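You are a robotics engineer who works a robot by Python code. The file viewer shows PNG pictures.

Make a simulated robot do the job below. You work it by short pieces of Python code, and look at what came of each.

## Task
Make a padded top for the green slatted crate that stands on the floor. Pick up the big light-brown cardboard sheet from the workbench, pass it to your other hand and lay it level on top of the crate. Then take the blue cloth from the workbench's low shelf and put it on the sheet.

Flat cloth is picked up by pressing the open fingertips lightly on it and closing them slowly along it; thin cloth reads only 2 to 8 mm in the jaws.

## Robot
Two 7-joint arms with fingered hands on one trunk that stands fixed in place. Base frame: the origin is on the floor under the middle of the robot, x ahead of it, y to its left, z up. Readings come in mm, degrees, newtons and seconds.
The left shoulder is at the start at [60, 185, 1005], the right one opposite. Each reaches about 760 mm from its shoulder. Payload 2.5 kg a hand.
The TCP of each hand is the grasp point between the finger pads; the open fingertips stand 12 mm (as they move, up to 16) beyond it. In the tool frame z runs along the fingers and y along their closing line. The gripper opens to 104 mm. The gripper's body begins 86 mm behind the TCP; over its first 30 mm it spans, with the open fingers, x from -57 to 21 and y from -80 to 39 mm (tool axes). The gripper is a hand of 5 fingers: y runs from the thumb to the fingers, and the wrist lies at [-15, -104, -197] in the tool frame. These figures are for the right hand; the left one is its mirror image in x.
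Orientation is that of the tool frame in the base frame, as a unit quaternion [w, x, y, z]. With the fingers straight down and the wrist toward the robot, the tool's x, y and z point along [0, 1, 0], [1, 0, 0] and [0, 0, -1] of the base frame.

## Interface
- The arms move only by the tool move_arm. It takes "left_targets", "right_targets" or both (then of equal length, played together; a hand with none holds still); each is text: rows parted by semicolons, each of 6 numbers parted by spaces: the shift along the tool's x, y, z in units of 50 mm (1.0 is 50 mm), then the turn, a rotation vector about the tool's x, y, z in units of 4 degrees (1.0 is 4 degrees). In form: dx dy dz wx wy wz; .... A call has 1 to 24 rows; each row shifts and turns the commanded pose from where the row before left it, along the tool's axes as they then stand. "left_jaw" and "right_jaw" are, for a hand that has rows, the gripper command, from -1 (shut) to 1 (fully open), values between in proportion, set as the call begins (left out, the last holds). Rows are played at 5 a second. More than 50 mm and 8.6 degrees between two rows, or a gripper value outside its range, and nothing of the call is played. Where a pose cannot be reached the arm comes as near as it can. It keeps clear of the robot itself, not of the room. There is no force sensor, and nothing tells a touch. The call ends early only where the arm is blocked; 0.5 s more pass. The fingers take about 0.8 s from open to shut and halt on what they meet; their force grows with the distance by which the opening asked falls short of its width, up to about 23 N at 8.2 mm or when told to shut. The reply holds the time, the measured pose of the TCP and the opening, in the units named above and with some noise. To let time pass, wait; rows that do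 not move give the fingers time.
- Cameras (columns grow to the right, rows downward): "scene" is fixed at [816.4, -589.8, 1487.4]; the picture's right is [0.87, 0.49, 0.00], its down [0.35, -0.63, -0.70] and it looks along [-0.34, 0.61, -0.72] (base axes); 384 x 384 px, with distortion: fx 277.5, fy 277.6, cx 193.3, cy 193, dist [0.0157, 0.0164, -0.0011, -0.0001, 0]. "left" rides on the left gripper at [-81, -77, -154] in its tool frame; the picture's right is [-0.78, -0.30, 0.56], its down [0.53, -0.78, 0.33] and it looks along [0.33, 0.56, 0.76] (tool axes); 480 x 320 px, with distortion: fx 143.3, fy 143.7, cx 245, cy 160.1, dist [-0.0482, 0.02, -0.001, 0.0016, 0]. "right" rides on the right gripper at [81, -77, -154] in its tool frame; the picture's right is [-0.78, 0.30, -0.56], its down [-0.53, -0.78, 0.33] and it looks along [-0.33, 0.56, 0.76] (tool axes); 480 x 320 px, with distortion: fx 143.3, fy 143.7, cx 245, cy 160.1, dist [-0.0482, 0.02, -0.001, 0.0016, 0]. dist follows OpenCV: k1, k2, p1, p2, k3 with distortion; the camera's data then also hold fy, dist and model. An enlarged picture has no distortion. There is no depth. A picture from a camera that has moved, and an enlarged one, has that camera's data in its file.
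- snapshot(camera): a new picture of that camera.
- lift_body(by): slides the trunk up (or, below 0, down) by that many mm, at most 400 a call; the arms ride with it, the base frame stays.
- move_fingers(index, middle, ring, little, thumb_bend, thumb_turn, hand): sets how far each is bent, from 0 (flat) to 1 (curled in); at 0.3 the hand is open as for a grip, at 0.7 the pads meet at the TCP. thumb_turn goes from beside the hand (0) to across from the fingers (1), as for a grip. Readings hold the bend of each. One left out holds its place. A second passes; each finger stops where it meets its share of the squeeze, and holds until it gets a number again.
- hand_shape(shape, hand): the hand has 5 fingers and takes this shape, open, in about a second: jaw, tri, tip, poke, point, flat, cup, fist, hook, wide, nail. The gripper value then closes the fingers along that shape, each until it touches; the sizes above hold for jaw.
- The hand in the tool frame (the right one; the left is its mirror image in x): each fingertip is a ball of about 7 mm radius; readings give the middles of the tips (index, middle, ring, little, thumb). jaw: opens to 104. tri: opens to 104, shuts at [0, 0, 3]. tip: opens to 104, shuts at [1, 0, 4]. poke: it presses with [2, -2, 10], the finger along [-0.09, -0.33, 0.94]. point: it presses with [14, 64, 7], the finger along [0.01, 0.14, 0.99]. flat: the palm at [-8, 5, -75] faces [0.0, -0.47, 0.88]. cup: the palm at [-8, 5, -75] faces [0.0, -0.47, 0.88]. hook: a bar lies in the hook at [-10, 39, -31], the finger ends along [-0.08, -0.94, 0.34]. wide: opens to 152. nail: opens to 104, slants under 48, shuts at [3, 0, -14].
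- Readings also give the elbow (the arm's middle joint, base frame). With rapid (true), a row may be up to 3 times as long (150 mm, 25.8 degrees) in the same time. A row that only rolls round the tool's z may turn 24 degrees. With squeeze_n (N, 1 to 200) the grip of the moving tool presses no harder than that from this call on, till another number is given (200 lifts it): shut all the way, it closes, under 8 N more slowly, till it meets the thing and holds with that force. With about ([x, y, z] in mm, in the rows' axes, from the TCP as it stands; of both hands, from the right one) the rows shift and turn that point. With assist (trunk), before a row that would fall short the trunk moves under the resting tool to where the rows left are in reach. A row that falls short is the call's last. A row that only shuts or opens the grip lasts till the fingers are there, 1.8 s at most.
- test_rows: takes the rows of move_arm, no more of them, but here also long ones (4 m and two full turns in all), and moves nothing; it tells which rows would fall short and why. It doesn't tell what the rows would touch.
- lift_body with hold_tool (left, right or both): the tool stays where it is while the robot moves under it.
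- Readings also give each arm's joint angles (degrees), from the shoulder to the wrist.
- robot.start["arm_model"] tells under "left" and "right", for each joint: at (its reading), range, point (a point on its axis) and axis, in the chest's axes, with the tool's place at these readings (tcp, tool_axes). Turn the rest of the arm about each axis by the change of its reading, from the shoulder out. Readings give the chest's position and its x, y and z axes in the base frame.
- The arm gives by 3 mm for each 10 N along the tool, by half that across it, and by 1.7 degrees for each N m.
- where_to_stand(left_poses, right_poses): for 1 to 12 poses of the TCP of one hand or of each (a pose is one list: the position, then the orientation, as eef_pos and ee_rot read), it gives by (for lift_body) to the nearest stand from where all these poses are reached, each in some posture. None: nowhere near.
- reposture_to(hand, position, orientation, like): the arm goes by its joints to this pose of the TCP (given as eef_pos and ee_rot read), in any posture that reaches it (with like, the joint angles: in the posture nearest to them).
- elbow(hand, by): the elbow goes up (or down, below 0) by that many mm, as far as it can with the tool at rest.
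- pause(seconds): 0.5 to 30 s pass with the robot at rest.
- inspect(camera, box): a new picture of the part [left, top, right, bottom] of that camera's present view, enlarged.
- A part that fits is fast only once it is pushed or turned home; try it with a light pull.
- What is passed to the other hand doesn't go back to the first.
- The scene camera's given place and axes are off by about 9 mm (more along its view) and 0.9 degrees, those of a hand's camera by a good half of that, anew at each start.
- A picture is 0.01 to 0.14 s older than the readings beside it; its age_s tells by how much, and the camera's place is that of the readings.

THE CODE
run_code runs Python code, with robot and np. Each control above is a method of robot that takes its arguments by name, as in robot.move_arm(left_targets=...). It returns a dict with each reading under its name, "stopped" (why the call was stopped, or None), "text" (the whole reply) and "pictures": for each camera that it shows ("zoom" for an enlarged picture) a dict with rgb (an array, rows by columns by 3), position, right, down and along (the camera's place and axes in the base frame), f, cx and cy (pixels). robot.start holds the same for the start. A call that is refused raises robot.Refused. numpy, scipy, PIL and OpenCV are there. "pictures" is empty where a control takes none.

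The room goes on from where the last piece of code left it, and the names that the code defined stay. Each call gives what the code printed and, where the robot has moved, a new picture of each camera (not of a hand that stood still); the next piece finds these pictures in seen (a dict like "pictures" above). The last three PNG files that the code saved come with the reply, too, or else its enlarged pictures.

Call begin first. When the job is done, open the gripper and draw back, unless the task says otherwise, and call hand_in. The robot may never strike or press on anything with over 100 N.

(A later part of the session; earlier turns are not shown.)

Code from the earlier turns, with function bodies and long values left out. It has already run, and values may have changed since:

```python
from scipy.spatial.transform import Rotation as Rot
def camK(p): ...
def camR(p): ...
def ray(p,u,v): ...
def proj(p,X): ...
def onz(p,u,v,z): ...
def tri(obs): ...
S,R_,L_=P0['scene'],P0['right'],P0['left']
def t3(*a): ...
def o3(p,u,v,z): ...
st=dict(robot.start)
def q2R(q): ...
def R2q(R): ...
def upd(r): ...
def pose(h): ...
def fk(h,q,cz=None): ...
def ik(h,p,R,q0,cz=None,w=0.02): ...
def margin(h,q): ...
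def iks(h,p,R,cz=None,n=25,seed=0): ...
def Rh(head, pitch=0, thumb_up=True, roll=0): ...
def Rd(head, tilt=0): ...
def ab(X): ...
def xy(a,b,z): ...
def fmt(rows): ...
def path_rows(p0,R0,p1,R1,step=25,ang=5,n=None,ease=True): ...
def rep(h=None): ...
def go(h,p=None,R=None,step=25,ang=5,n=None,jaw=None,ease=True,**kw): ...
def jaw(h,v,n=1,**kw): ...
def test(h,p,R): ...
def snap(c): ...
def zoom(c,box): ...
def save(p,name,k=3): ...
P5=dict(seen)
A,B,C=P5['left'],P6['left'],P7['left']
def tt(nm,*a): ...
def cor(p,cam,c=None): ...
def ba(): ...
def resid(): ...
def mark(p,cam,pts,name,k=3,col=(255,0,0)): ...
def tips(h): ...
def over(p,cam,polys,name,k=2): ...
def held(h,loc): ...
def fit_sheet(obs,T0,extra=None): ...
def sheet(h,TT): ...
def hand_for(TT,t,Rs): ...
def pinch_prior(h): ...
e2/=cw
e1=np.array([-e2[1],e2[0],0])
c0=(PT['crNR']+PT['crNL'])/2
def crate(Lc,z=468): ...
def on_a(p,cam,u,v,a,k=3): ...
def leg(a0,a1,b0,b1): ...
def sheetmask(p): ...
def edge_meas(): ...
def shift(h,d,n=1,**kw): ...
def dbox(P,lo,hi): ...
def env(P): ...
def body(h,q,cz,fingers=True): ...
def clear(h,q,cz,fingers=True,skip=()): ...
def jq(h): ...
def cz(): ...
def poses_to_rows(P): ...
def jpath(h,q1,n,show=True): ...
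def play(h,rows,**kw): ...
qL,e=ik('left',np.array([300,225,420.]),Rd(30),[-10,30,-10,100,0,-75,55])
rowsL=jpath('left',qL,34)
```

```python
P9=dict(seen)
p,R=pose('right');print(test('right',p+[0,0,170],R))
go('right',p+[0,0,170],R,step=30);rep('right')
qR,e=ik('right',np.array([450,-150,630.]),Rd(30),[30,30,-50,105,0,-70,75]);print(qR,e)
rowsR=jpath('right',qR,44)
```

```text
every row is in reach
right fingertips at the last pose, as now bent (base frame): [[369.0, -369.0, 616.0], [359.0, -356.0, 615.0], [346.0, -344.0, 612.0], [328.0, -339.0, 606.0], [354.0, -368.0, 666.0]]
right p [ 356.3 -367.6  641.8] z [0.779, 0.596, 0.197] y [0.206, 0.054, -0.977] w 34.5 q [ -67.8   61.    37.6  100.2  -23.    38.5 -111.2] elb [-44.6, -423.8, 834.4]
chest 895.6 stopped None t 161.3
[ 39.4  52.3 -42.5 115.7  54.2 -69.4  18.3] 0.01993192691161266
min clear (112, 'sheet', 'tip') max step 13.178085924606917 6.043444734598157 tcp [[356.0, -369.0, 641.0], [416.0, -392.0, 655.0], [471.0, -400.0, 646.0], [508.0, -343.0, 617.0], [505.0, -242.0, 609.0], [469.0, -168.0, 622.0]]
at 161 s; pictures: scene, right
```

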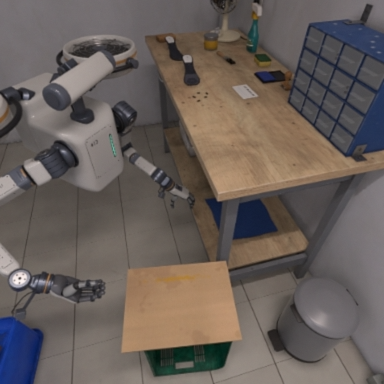

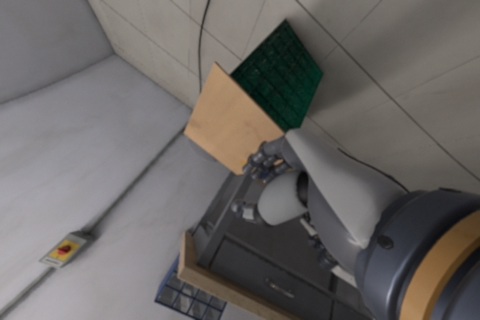

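```python
for part in (rowsR[:22],rowsR[22:]):
    tx=robot.test_rows(right_targets=fmt(part))['text'];print(tx)
    if not tx.startswith('every row'): break
    play('right',part);rep('right');print(clear('right',jq('right'),cz()))
```

```text
every row is in reach
right fingertips at the last pose, as now bent (base frame): [[516.0, -344.0, 612.0], [522.0, -344.0, 628.0], [524.0, -342.0, 646.0], [520.0, -334.0, 663.0], [492.0, -387.0, 625.0]]
right p [ 502.8 -364.3  623.3] z [0.81, -0.513, -0.284] y [0.496, 0.858, -0.136] w 34.5 q [-13.6  55.8  -2.3 107.6  18.3 -15.7 -49.9] elb [43.1, -407.4, 741.7]
chest 895.3 stopped None t 166.1
(119, 'sheet', 'cam')
every row is in reach
right fingertips at the last pose, as now bent (base frame): [[470.0, -132.0, 625.0], [478.0, -146.0, 625.0], [488.0, -160.0, 629.0], [497.0, -172.0, 641.0], [429.0, -162.0, 626.0]]
right p [ 448.7 -149.6  629. ] z [-0.001, -0.006, -1.0] y [0.866, 0.5, -0.004] w 34.5 q [ 23.7  30.3 -15.5 115.4  41.6 -88.5   0.9] elb [171.2, -316.9, 689.6]
chest 897.1 stopped None t 171.0
(142, 'sheet', 'tip')
at 171 s; pictures: scene, right
```

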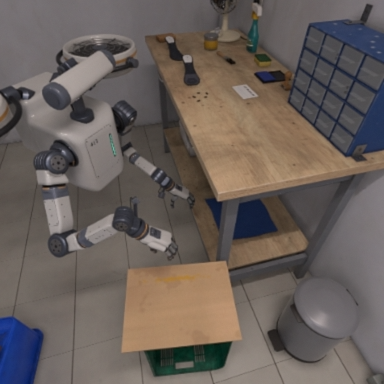

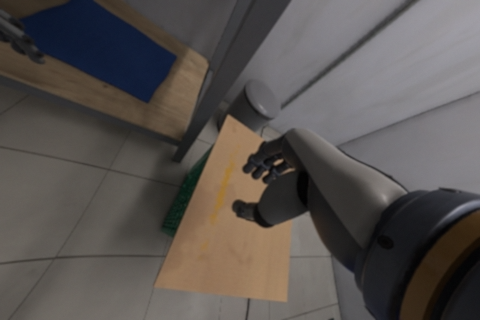

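```python
P10=dict(seen)
print(test('right',[380,-480,720],Rd(5,10)))
go('right',[380,-480,720],Rd(5,10),step=35);rep('right');print(clear('right',jq('right'),cz()))
r=upd(robot.lift_body(by=-60));
pa=xy(560,-55,345);print(test('left',pa,Rd(45)))
go('left',pa,Rd(45),step=30);rep();print(clear('left',jq('left'),cz()),clear('right',jq('right'),cz()))
P11={'left':snap('left')}
def bright(p,g=1.8):
    q=dict(p);q['rgb']=(255*(p['rgb']/255.)**(1/g)).astype(np.uint8);return q
save(bright(P11['left']),'a.png');save(bright(P10['right']),'b.png')
```

```text
every row is in reach
right fingertips at the last pose, as now bent (base frame): [[408.0, -472.0, 718.0], [409.0, -489.0, 718.0], [411.0, -506.0, 722.0], [412.0, -521.0, 735.0], [358.0, -483.0, 710.0]]
right p [ 382.3 -479.5  718.6] z [0.171, 0.019, -0.985] y [0.981, 0.091, 0.172] w 34.5 q [ -2.3  50.7  48.1  99.3  68.3 -87.9 -23.7] elb [64.8, -405.8, 736.7]
chest 896.9 stopped None t 174.1
(244, 'sheet', 'tip')
every row is in reach
left fingertips at the last pose, as now bent (base frame): [[471.0, 385.0, 341.0], [459.0, 397.0, 341.0], [447.0, 409.0, 346.0], [437.0, 419.0, 360.0], [402.0, 323.0, 343.0]]
left p [435.  357.3 346.9] z [-0.003, -0.003, -1.0] y [0.709, 0.705, -0.004] w 79.1 q [  3.3  17.3   2.5  81.3  -9.4 -58.7  48.5] elb [97.4, 266.0, 582.4]
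right p [ 381.9 -480.1  657.1] z [0.173, 0.018, -0.985] y [0.98, 0.093, 0.174] w 34.5 q [ -1.6  50.   48.   99.4  67.6 -88.4 -24. ] elb [70.2, -403.2, 677.8]
chest 838.2 stopped None t 177.5
(88, 'shelf', 'tip') (185, 'sheet', 'tip')
at 178 s; pictures: scene, right, left, a.png, b.png
```

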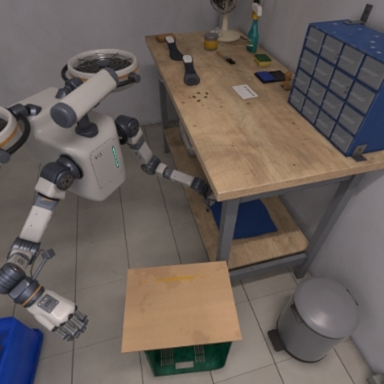

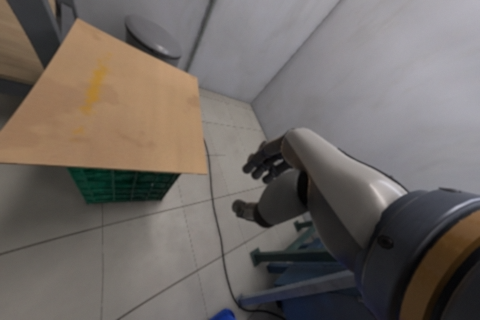

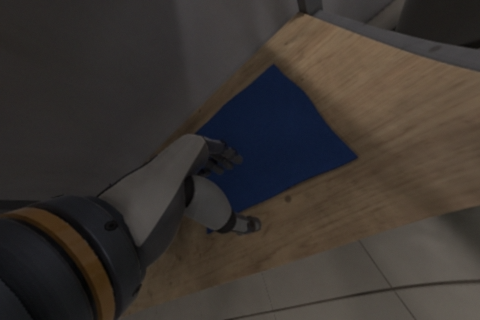

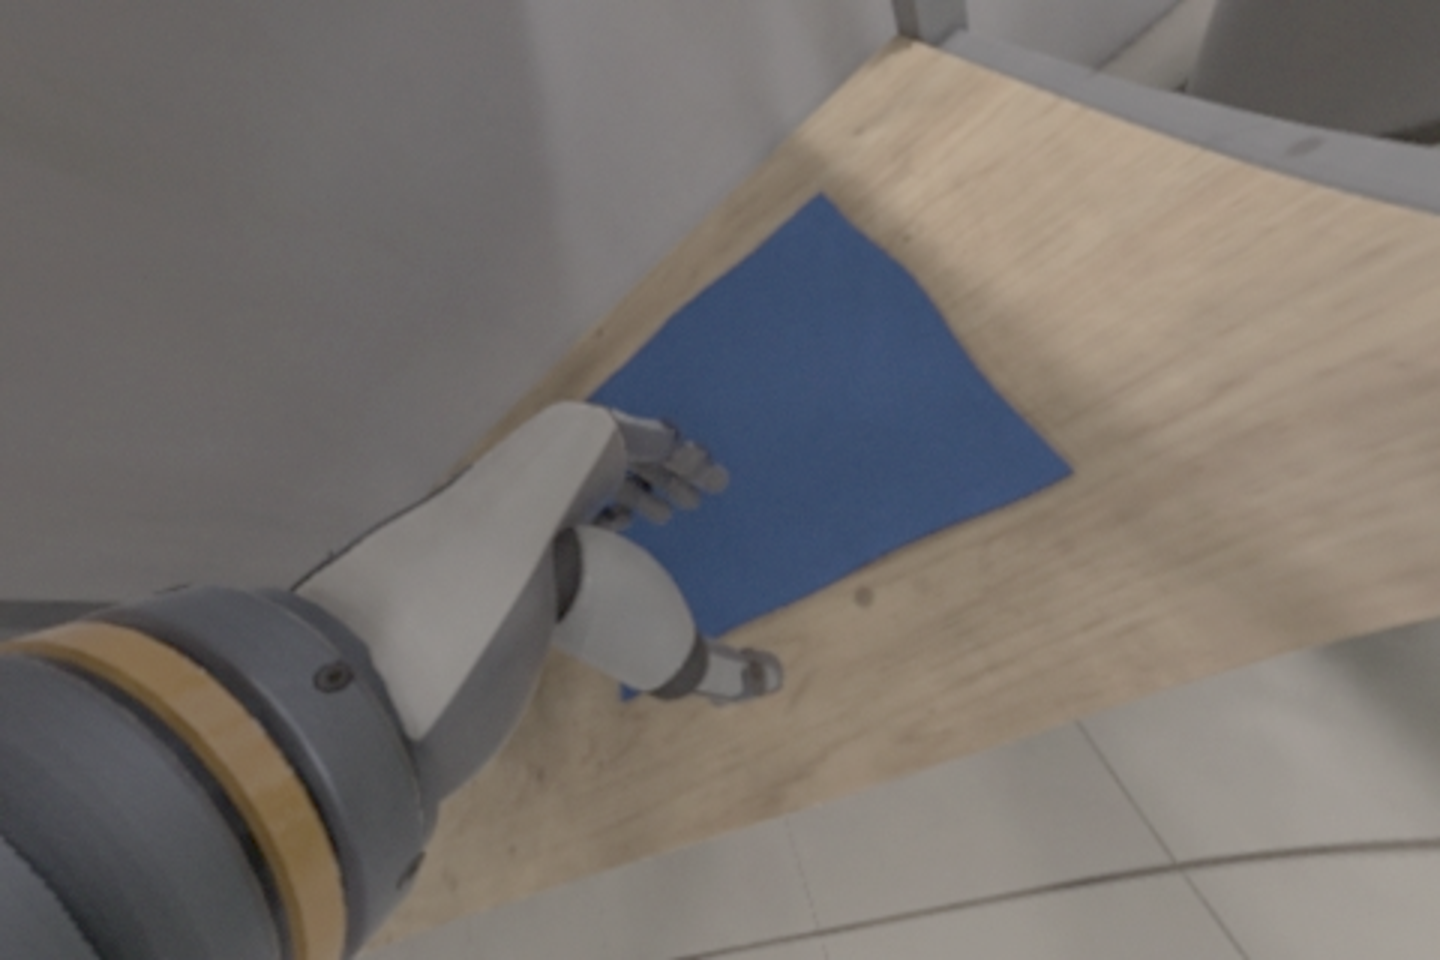

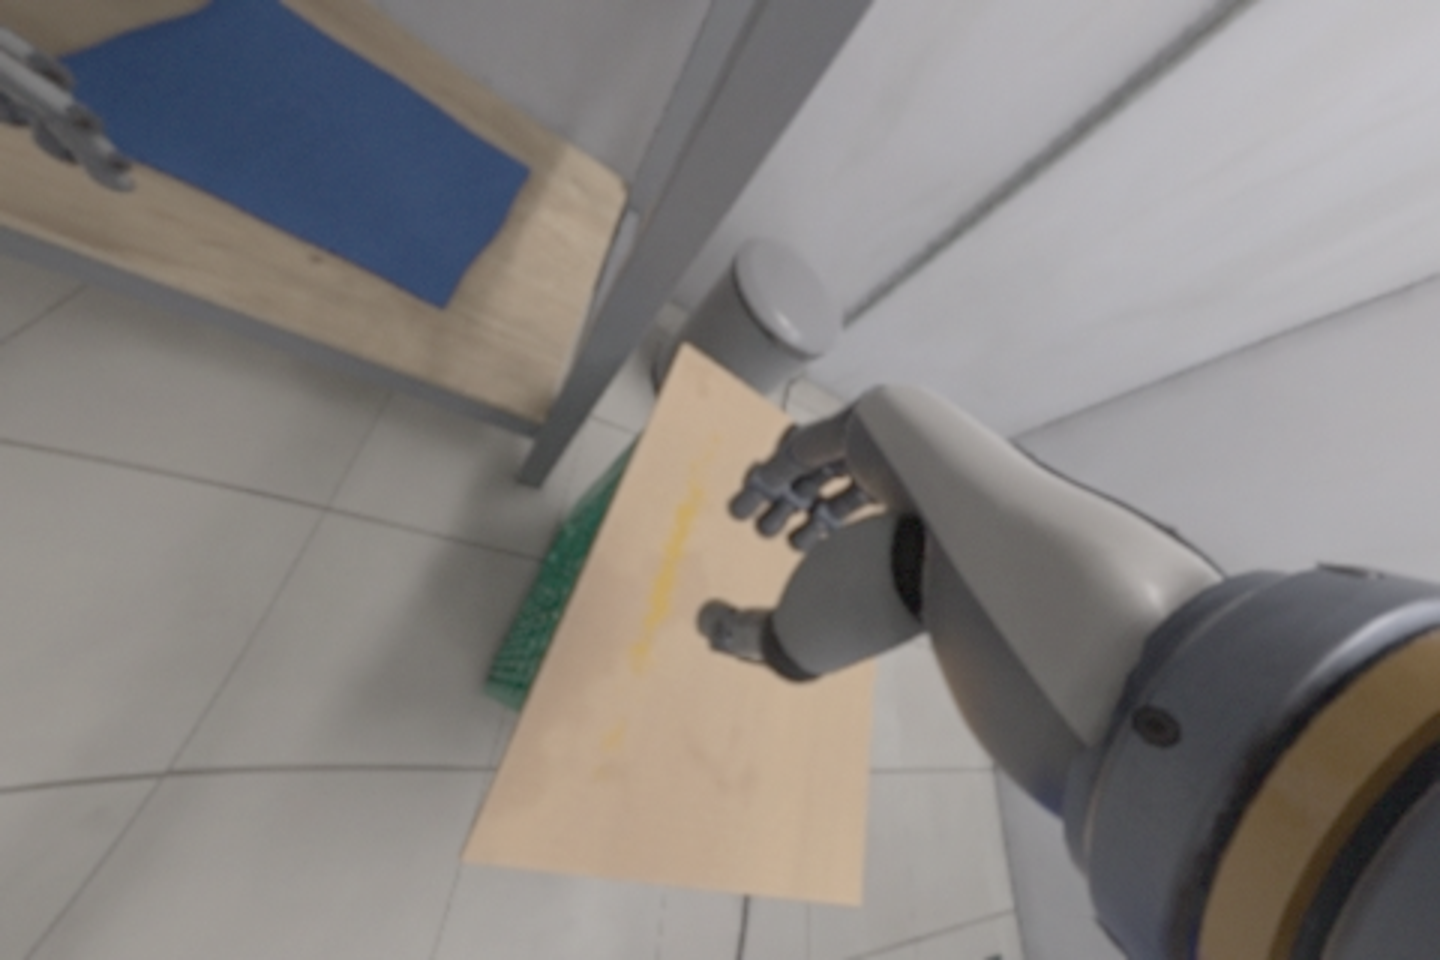

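```python
def tc(nm,*a):
    X,e=tri([(cor(p,cam),(u+.5)/3-.5,(v+.5)/3-.5) for p,cam,u,v in a]);print(nm,X,'ab',ab(X),'err',e);return X
l='left';D=P9['left'];E_=P11['left'];F=P10['right']
tc('FR',(A,l,738,215),(B,l,765,256),(C,l,815,329),(D,l,847,348),(E_,l,1075,472),(F,'right',444,309))
tc('FR2',(C,l,815,329),(D,l,847,348),(E_,l,1075,472))
tc('BR',(B,l,917,279),(C,l,983,343),(D,l,702,246),(E_,l,822,192),(F,'right',531,172))
tc('FL',(E_,l,622,702),(S,'scene',615,597),(P5['right'],'right',1045,432))
tc('knot',(A,l,751,131),(B,l,786,165),(C,l,851,230),(D,l,761,447),(E_,l,864,596),(F,'right',317,259))
for uv in [(1075,472),(960,521),(850,574),(780,607),(712,638),(622,702)]: print(ab(onz(cor(E_,l),(uv[0]+.5)/3-.5,(uv[1]+.5)/3-.5,252)))
```

```text
FR [534.  246.1 247. ] ab [ 551.6 -203.6  247. ] err [3.2 1.2 1.  1.1 2.3 2.2]
FR2 [534.2 245.2 246.9] ab [ 551.2 -204.4  246.9] err [1.4 1.  1.4]
BR [768.5 468.5 248.1] ab [ 874.7 -212.1  248.1] err [2.9 2.8 3.  3.3 2.7]
FL [310.5 466.2 259.5] ab [549.3 110.1 259.5] err [1.9 2.5 4.3]
knot [441.3 329.  245.1] ab [544.7 -79.4 245.1] err [2.5 1.4 0.7 2.1 0.1 2.3]
[ 549.  -204.2  252. ]
[ 554.8 -147.   252. ]
[558.  -79.4 252. ]
[560.5 -29.1 252. ]
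[563.7  27.  252. ]
[552.8 120.3 252. ]
at 178 s; pictures: none, as the robot has not moved
```

```python
r=upd(robot.lift_body(by=-70,hold_tool='both'));rep()
Rp=Rd(45,-1.5)
pp=xy(617,-55,300);print(test('left',xy(617,-55,255),Rp))
go('left',pp,Rp,step=20,jaw=0.25);go('left',xy(617,-55,274),Rp,step=8);rep('left')
print([ab(x) for x in tips('left')],st['left_bend'],clear('left',jq('left'),cz(),False),clear('right',jq('right'),cz()))
z=zoom('left',[170,110,330,270]);save(bright(z),'a.png',2)
```

```text
left p [433.8 357.3 347.2] z [0.001, -0.003, -1.0] y [0.707, 0.707, -0.001] w 79.1 q [  2.6  20.5   4.1  96.9  -4.8 -73.5  44.9] elb [91.8, 281.2, 515.1]
right p [ 381.7 -480.   657.4] z [0.173, 0.018, -0.985] y [0.98, 0.093, 0.174] w 34.5 q [  4.3  60.6  46.9  97.6  73.  -94.1 -17.2] elb [81.1, -427.1, 650.6]
chest 766.5 stopped None t 179.3
every row is in reach
left fingertips at the last pose, as now bent (base frame): [[513.0, 425.0, 249.0], [501.0, 437.0, 249.0], [489.0, 450.0, 253.0], [479.0, 460.0, 267.0], [443.0, 364.0, 252.0]]
left p [476.9 397.1 273.7] z [-0.011, -0.017, -1.0] y [0.707, 0.707, -0.02] w 66.0 q [ 15.3  20.9   2.5  64.3  -4.1 -53.4  43.5] elb [148.1, 281.5, 526.1]
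chest 766.5 stopped None t 182.2
[array([657.4, -62.4, 268.9]), array([657. , -45.6, 268.3]), array([658. , -28. , 273.2]), array([659.9, -13.9, 284.1]), array([578.1, -56.8, 270.9])] [0.45, 0.45, 0.45, 0.44, 0.44, 0.99] (64, 'shelf', 'kn') (185, 'sheet', 'tip')
at 182 s; pictures: scene, left, a.png
```

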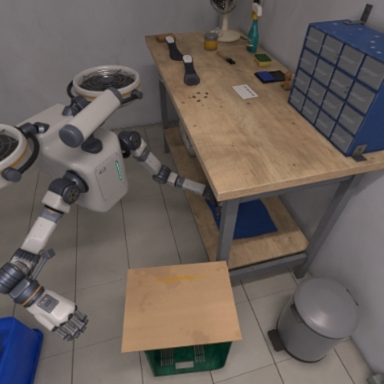

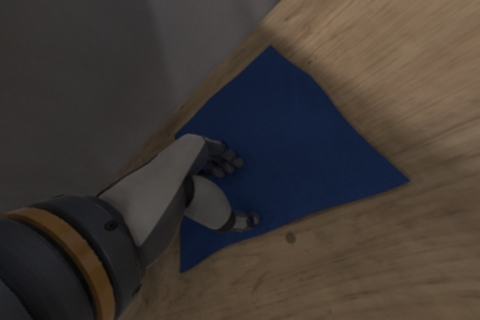

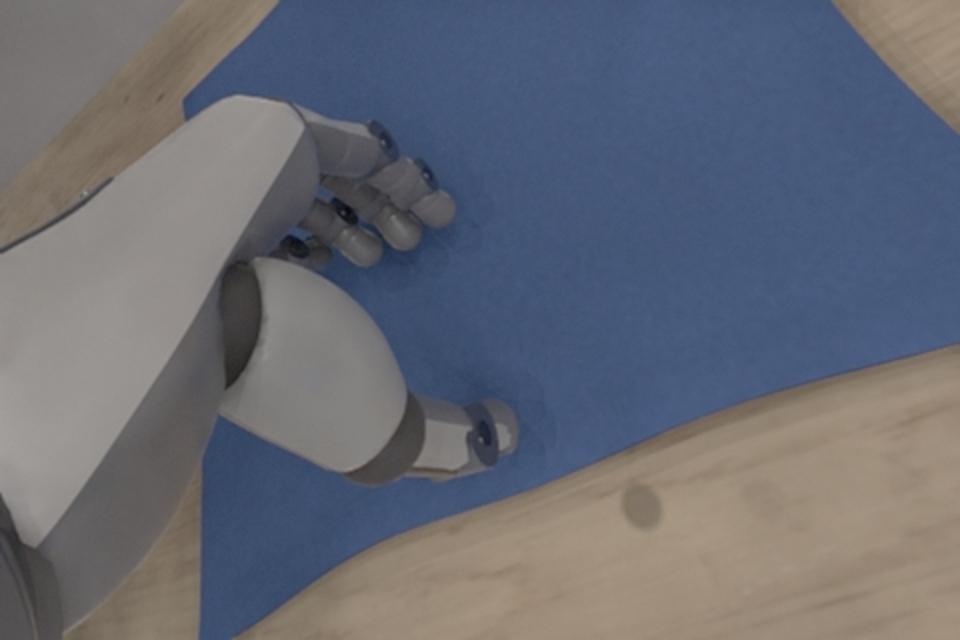

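```python
zc=pose('left')[0][2]
for i in range(6):
    shift('left',[0,0,-2.5]);zc-=2.5
    print(round(zc,1),pose('left')[0],st['left_ee_rot'],st['left_width'],st['left_bend'],tips('left')[:,2])
z=zoom('left',[170,110,330,270]);save(bright(z),'a.png',2)
```

```text
271.2 [476.9 396.7 270.8] [-0.001, 0.382, 0.924, -0.011] 66.0 [0.45, 0.45, 0.45, 0.44, 0.44, 0.99] [266.  265.3 270.2 281.  268. ]
268.7 [475.8 397.1 269.3] [-0.001, 0.382, 0.924, -0.011] 66.0 [0.45, 0.45, 0.45, 0.44, 0.44, 0.99] [264.5 263.8 268.7 279.5 266.5]
266.2 [478.  397.  265.9] [-0.001, 0.382, 0.924, -0.01] 66.0 [0.45, 0.45, 0.45, 0.44, 0.44, 0.99] [261.2 260.5 265.4 276.3 263.1]
263.7 [476.2 397.3 264. ] [-0.002, 0.382, 0.924, -0.01] 66.0 [0.45, 0.45, 0.45, 0.44, 0.44, 0.99] [259.2 258.6 263.5 274.4 261.2]
261.2 [476.9 398.3 261.5] [-0.002, 0.382, 0.924, -0.01] 66.3 [0.45, 0.45, 0.45, 0.44, 0.44, 0.99] [256.7 257.4 261.  271.9 258.7]
258.7 [477.4 398.8 260.2] [0.0, 0.383, 0.924, -0.008] 65.7 [0.45, 0.45, 0.45, 0.44, 0.44, 0.99] [255.7 255.5 259.8 270.7 257.4]
at 186 s; pictures: scene, left, a.png
```

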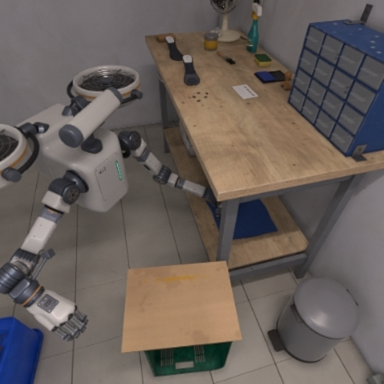

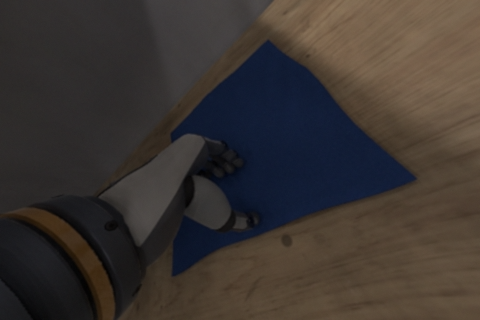

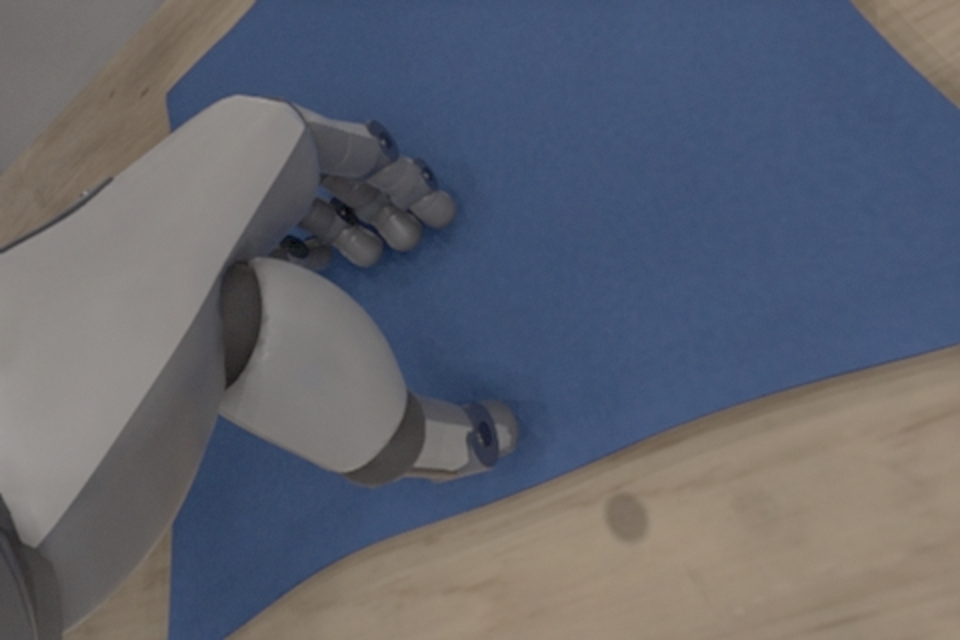

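```python
shift('left',[0,0,-2]);zc-=2
print(round(zc,1),pose('left')[0],st['left_ee_rot'],st['left_width'],st['left_bend'],tips('left')[:,2])
for j in [0.05,-0.15,-0.35,-0.55]:
    jaw('left',j,n=2);print(j,pose('left')[0],st['left_ee_rot'],st['left_width'],tips('left')[:,2])
z=zoom('left',[170,110,330,270]);save(bright(z),'a.png',2)
```

```text
256.7 [477.8 399.3 259.7] [0.001, 0.382, 0.924, -0.008] 65.9 [0.45, 0.46, 0.45, 0.44, 0.44, 0.99] [255.2 255.  259.3 270.2 256.9]
0.05 [476.7 397.6 258. ] [-0.001, 0.382, 0.924, -0.007] 39.0 [255.1 255.3 257.6 268.8 259.8]
-0.15 [478.4 398.4 260.6] [0.001, 0.383, 0.924, -0.007] 42.6 [256.4 256.3 259.7 272.9 257.9]
-0.35 [477.3 397.6 260. ] [0.0, 0.383, 0.924, -0.009] 25.1 [256.8 256.4 259.6 271.5 259.6]
-0.55 [477.4 397.7 260.3] [0.001, 0.383, 0.924, -0.008] 22.3 [257.1 256.8 259.8 271.8 256.9]
at 191 s; pictures: scene, left, a.png
```

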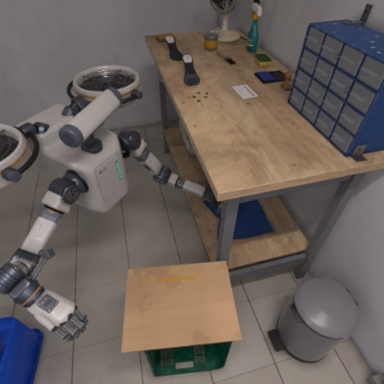

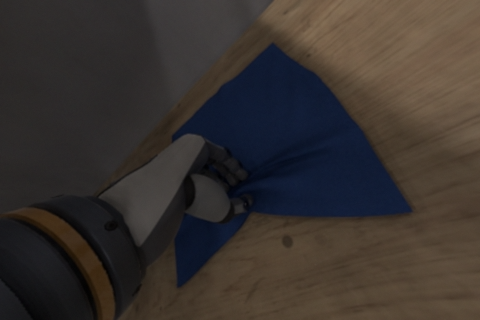

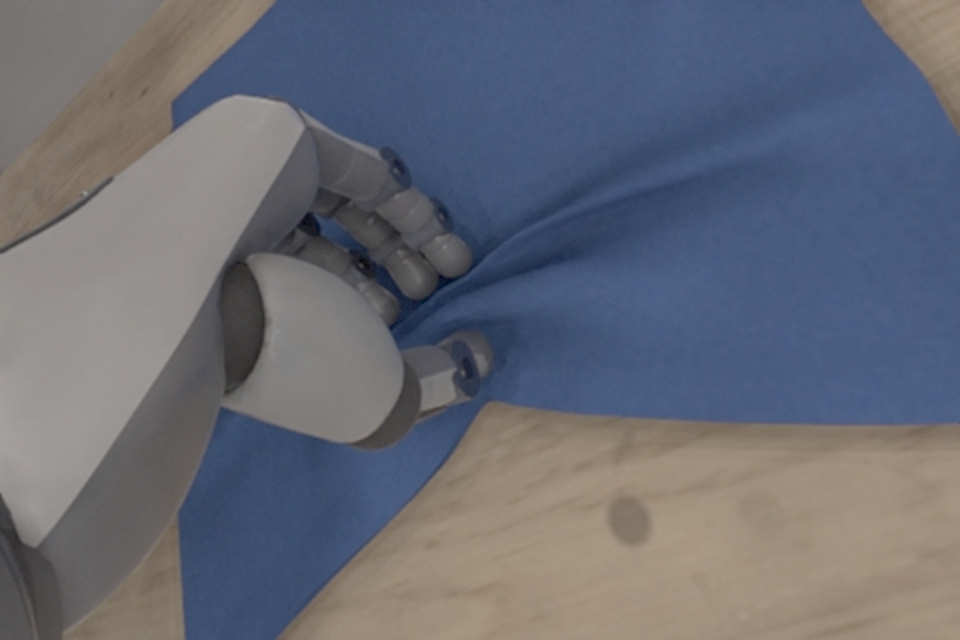

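```python
jaw('left',-0.78,n=2);jaw('left',-1,n=5);print(pose('left')[0],st['left_width'],st['left_bend'],st['left_fingertips'])
p,R=pose('left');go('left',p+[0,0,70],R,step=10);rep('left');print(st['left_bend'],st['left_fingertips'])
z=zoom('left',[130,30,430,300]);save(bright(z),'a.png',2)
z=zoom('scene',[185,160,295,270]);save(bright(z,1.4),'b.png',2)
```

```text
[477.9 398.2 259. ] 6.4 [0.66, 0.68, 0.71, 0.71, 0.68, 1.0] [[-6.4, 12.4, 4.0], [10.4, 11.2, 4.3], [29.2, 4.5, 0.1], [41.8, 6.5, -11.8], [-2.5, -5.0, 1.1]]
left p [477.2 397.7 325.9] z [-0.01, -0.02, -1.0] y [0.706, 0.708, -0.021] w 1.0 q [ 13.8  22.6   4.3  76.8  -1.4 -64.6  40.7] elb [135.8, 291.4, 528.7]
chest 766.5 stopped None t 195.4
[0.65, 0.69, 0.71, 0.71, 0.7, 1.0] [[-6.1, 11.4, 5.7], [11.6, 7.5, 3.8], [28.1, 2.1, -0.6], [41.8, 4.1, -12.3], [-1.9, -5.0, 2.6]]
at 196 s; pictures: scene, left, a.png, b.png
```

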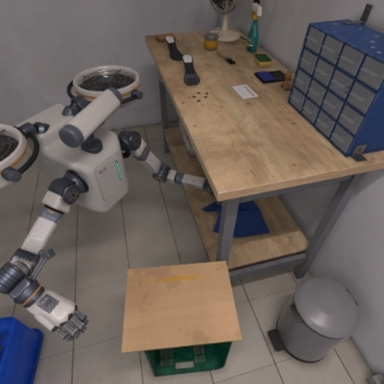

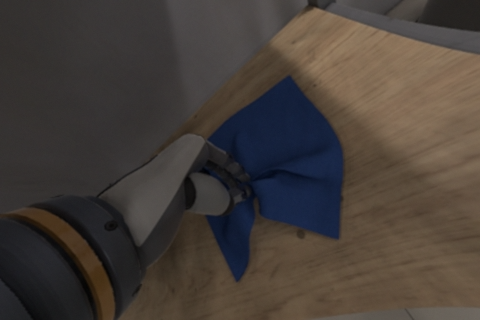

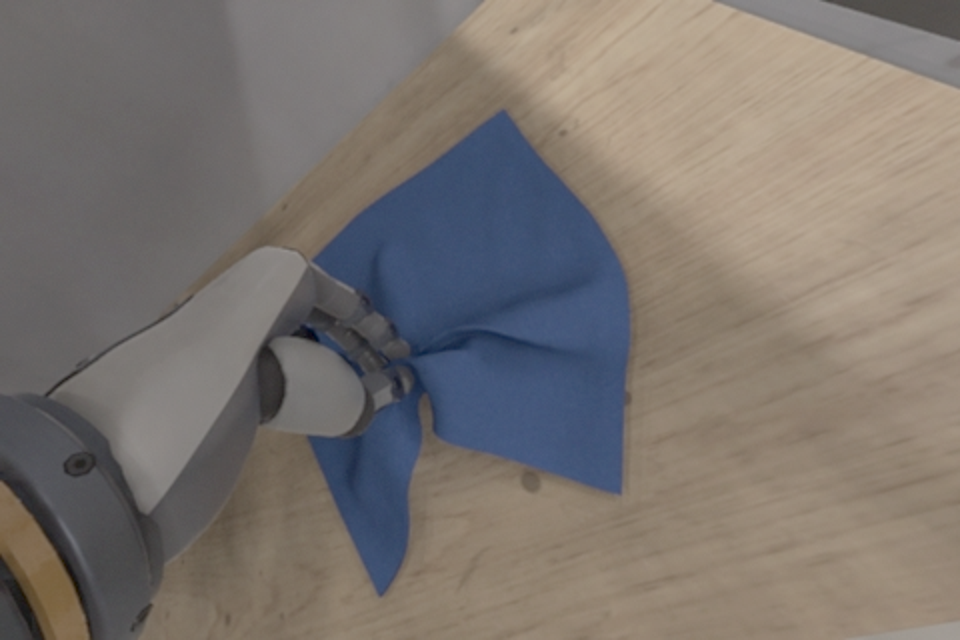

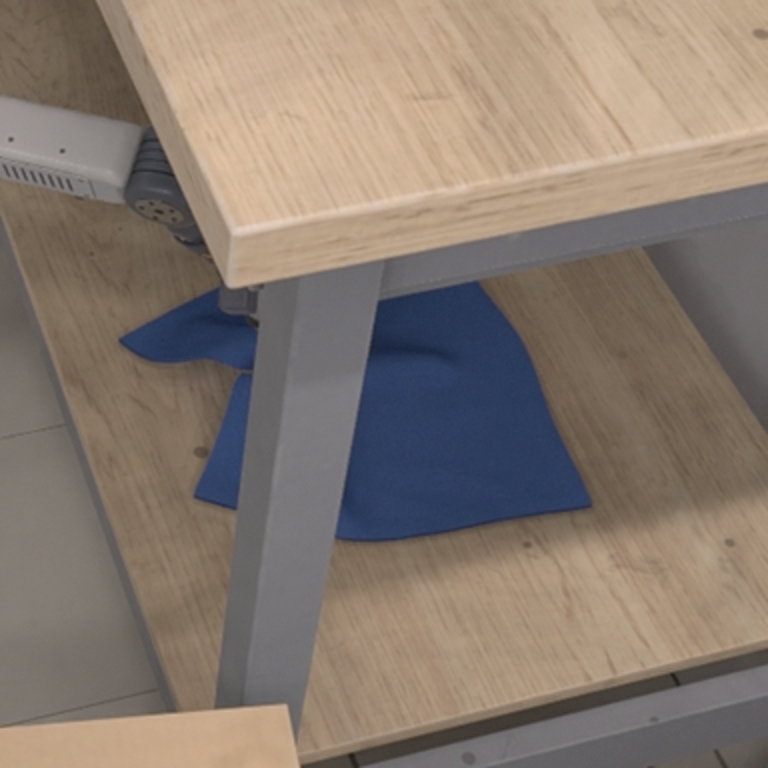

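```python
def simulate(h,p1,R1,n=8,czz=None,fingers=False):
    p0,R0=pose(h);q=jq(h);rv=Rot.from_matrix(R0.T@R1).as_rotvec();out=[]
    for s in np.linspace(0,1,n+1)[1:]:
        q,e=ik(h,p0+(np.array(p1)-p0)*s,R0@Rot.from_rotvec(rv*s).as_matrix(),q,czz)
        out.append((clear(h,q,czz or cz(),fingers),round(e,1),round(margin(h,q))))
    print('sim',min(out),'maxerr',max(o[1] for o in out),'minmargin',min(o[2] for o in out),'q',q)
go('left',xy(600,-55,360),Rd(45,5),step=15)
r=upd(robot.lift_body(by=80));rep('left');print(clear('left',jq('left'),cz(),False))
simulate('left',xy(560,-60,570),Rd(45,35));print(test('left',xy(560,-60,570),Rd(45,35)))
go('left',xy(560,-60,570),Rd(45,35),step=15,ang=3);rep('left');print(st['left_bend'],st['left_fingertips'],clear('left',jq('left'),cz(),False))
z=snap('left');save(bright(z),'a.png',2)
z=zoom('scene',[150,130,295,275]);save(bright(z,1.4),'b.png',2)
```

```text
left p [462.2 384.5 438.6] z [0.057, 0.061, -0.997] y [0.702, 0.707, 0.083] w 0.9 q [  6.7  22.5   3.8  92.   -6.5 -69.2  45.1] elb [110.2, 289.3, 602.2]
chest 845.3 stopped None t 198.4
(53, 'drawer', 'fore')
sim ((34, 'drawer', 'fore'), np.float64(0.0), 33) maxerr 0.0 minmargin 21 q [ -7.9  18.4  -1.8 122.9 -39.3 -69.2  56.1]
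every row is in reach
left fingertips at the last pose, as now bent (base frame): [[453.0, 357.0, 575.0], [439.0, 368.0, 574.0], [421.0, 374.0, 574.0], [407.0, 380.0, 585.0], [440.0, 349.0, 568.0]]
left p [439.4 353.5 571.7] z [0.408, 0.406, -0.818] y [0.583, 0.573, 0.576] w 0.3 q [ -7.7  18.8  -2.  122.7 -39.2 -69.1  56.1] elb [45.7, 271.1, 592.8]
chest 847.0 stopped None t 201.7
[0.64, 0.67, 0.71, 0.71, 0.71, 1.0] [[-7.2, 11.5, 4.5], [11.5, 9.1, 4.9], [28.1, 2.1, -0.6], [42.5, 2.6, -11.3], [-2.3, -3.1, 0.7]] (39, 'drawer', 'hand')
at 202 s; pictures: scene, right, left, a.png, b.png
```

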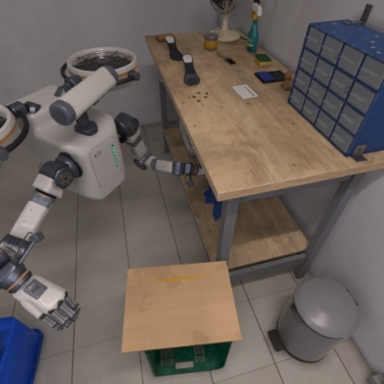

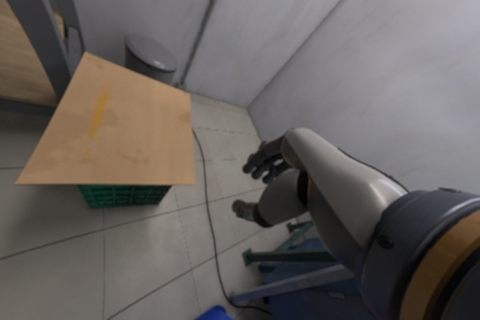

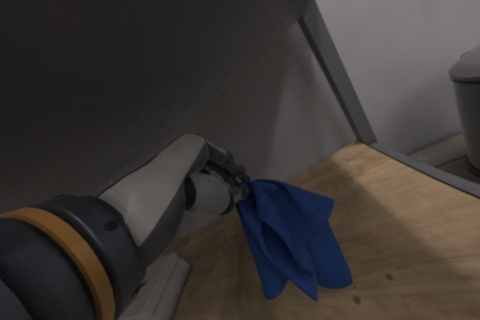

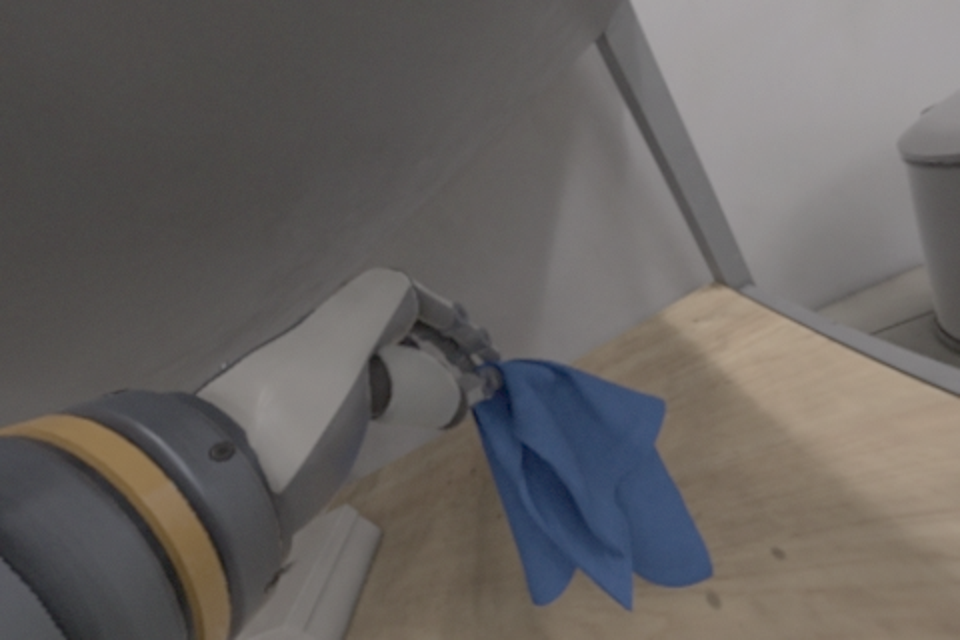

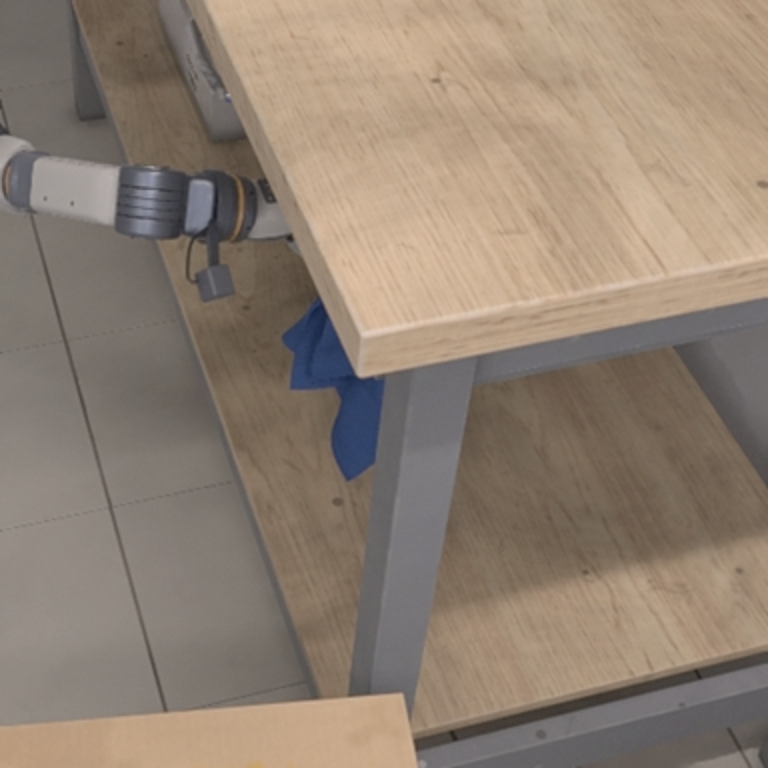

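```python
for p1,R1 in [([440,190,575],Rd(10,35)),([410,60,590],Rd(-25,40))]:
    simulate('left',p1,R1);tx=test('left',p1,R1);print(tx[:60])
    if not tx.startswith('every'): break
    go('left',p1,R1,step=16,ang=3.5);rep('left');print(st['left_fingertips'],clear('left',jq('left'),cz(),False))
print([clear('left',jq('left'),cz()+d,False) for d in (50,100,150,200,230)])
z=snap('left');save(bright(z,1.4),'a.png',2)
```

```text
sim ((45, 'drawer', 'hand'), np.float64(0.0), 19) maxerr 0.0 minmargin 11 q [-12.4  25.4 -17.6 132.7 -28.6 -56.3  48.4]
every row is in reach
left fingertips at the last pose, as n
left p [440.9 188.8 574.8] z [0.568, 0.099, -0.817] y [0.804, 0.144, 0.576] w 0.0 q [-12.3  24.8 -17.6 132.6 -28.9 -56.3  48.1] elb [28.3, 295.9, 600.7]
chest 847.4 stopped None t 206.7
[[-6.1, 12.2, 4.5], [10.5, 8.4, 4.7], [28.1, 2.1, -0.6], [42.5, 2.6, -11.3], [-3.7, -3.2, 1.0]] (55, 'drawer', 'hand')
sim ((59, 'drawer', 'hand'), np.float64(0.0), 11) maxerr 0.0 minmargin 9 q [ -6.8  39.  -31.3 134.2 -13.3 -35.2  42.3]
every row is in reach
left fingertips at the last pose, as n
left p [410.2  60.4 591.3] z [0.583, -0.265, -0.768] y [0.697, -0.323, 0.64] w 0.0 q [ -6.6  39.1 -31.  134.8 -12.4 -36.2  41.4] elb [49.2, 347.1, 628.9]
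chest 846.7 stopped None t 210.4
[[-6.1, 12.2, 4.5], [11.1, 5.7, 4.1], [28.1, 2.1, -0.6], [42.5, 2.6, -11.3], [-4.3, -2.9, 0.7]] (94, 'drawer', 'kn')
[(70, 'drawer', 'kn'), (66, 'handle', 'hand'), (42, 'top', 'kn'), (11, 'top', 'kn'), (11, 'top', 'kn')]
at 210 s; pictures: scene, left, a.png
```

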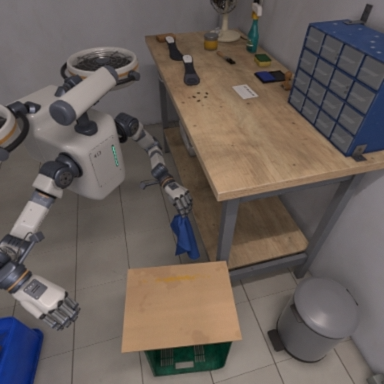

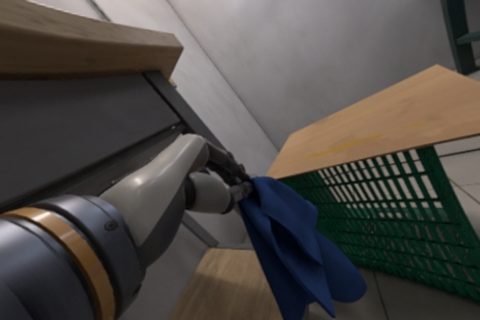

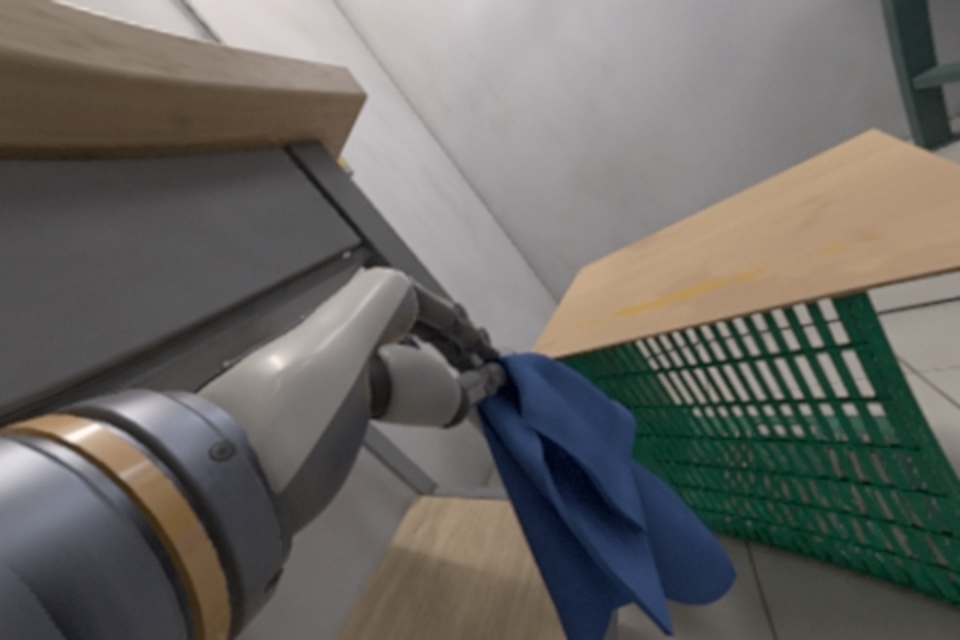

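```python
p1,R1=[390,0,600],Rd(-42,45)
simulate('left',p1,R1);tx=test('left',p1,R1);print(tx[:60])
go('left',p1,R1,step=14,ang=3.5);rep('left')
cl=[clear('left',jq('left'),cz()+d,False) for d in (0,50,100,150,200,230)];print(cl)
if min(c[0] for c in cl)>35:
    r=upd(robot.lift_body(by=210));rep()
print(st['left_fingertips'])
ZS=zoom('scene',[110,130,250,270]);save(bright(ZS,1.3),'b.png',3)
ZR=snap('right');save(bright(ZR,1.3),'a.png',2)
ZL=snap('left');save(bright(ZL,1.3),'c.png',2)
```

```text
sim ((99, 'drawer', 'kn'), np.float64(0.0), 10) maxerr 0.0 minmargin 10 q [  2.6  43.3 -41.4 130.5  -4.9 -21.4  38.3]
every row is in reach
left fingertips at the last pose, as n
left p [391.2  -0.9 599.5] z [0.526, -0.473, -0.707] y [0.525, -0.475, 0.707] w 0.0 q [  2.8  43.4 -41.2 130.4  -4.1 -21.3  37.7] elb [84.9, 359.9, 640.7]
chest 846.8 stopped None t 213.7
[(103, 'drawer', 'upper'), (82, 'drawer', 'upper'), (68, 'handle', 'fore'), (45, 'top', 'upper'), (23, 'top', 'upper'), (22, 'top', 'upper')]
[[-6.1, 12.2, 4.5], [11.1, 5.7, 4.1], [28.1, 2.1, -0.6], [42.5, 2.6, -11.3], [-6.3, -3.0, 0.9]]
at 215 s; pictures: scene, left, b.png, a.png, c.png
```

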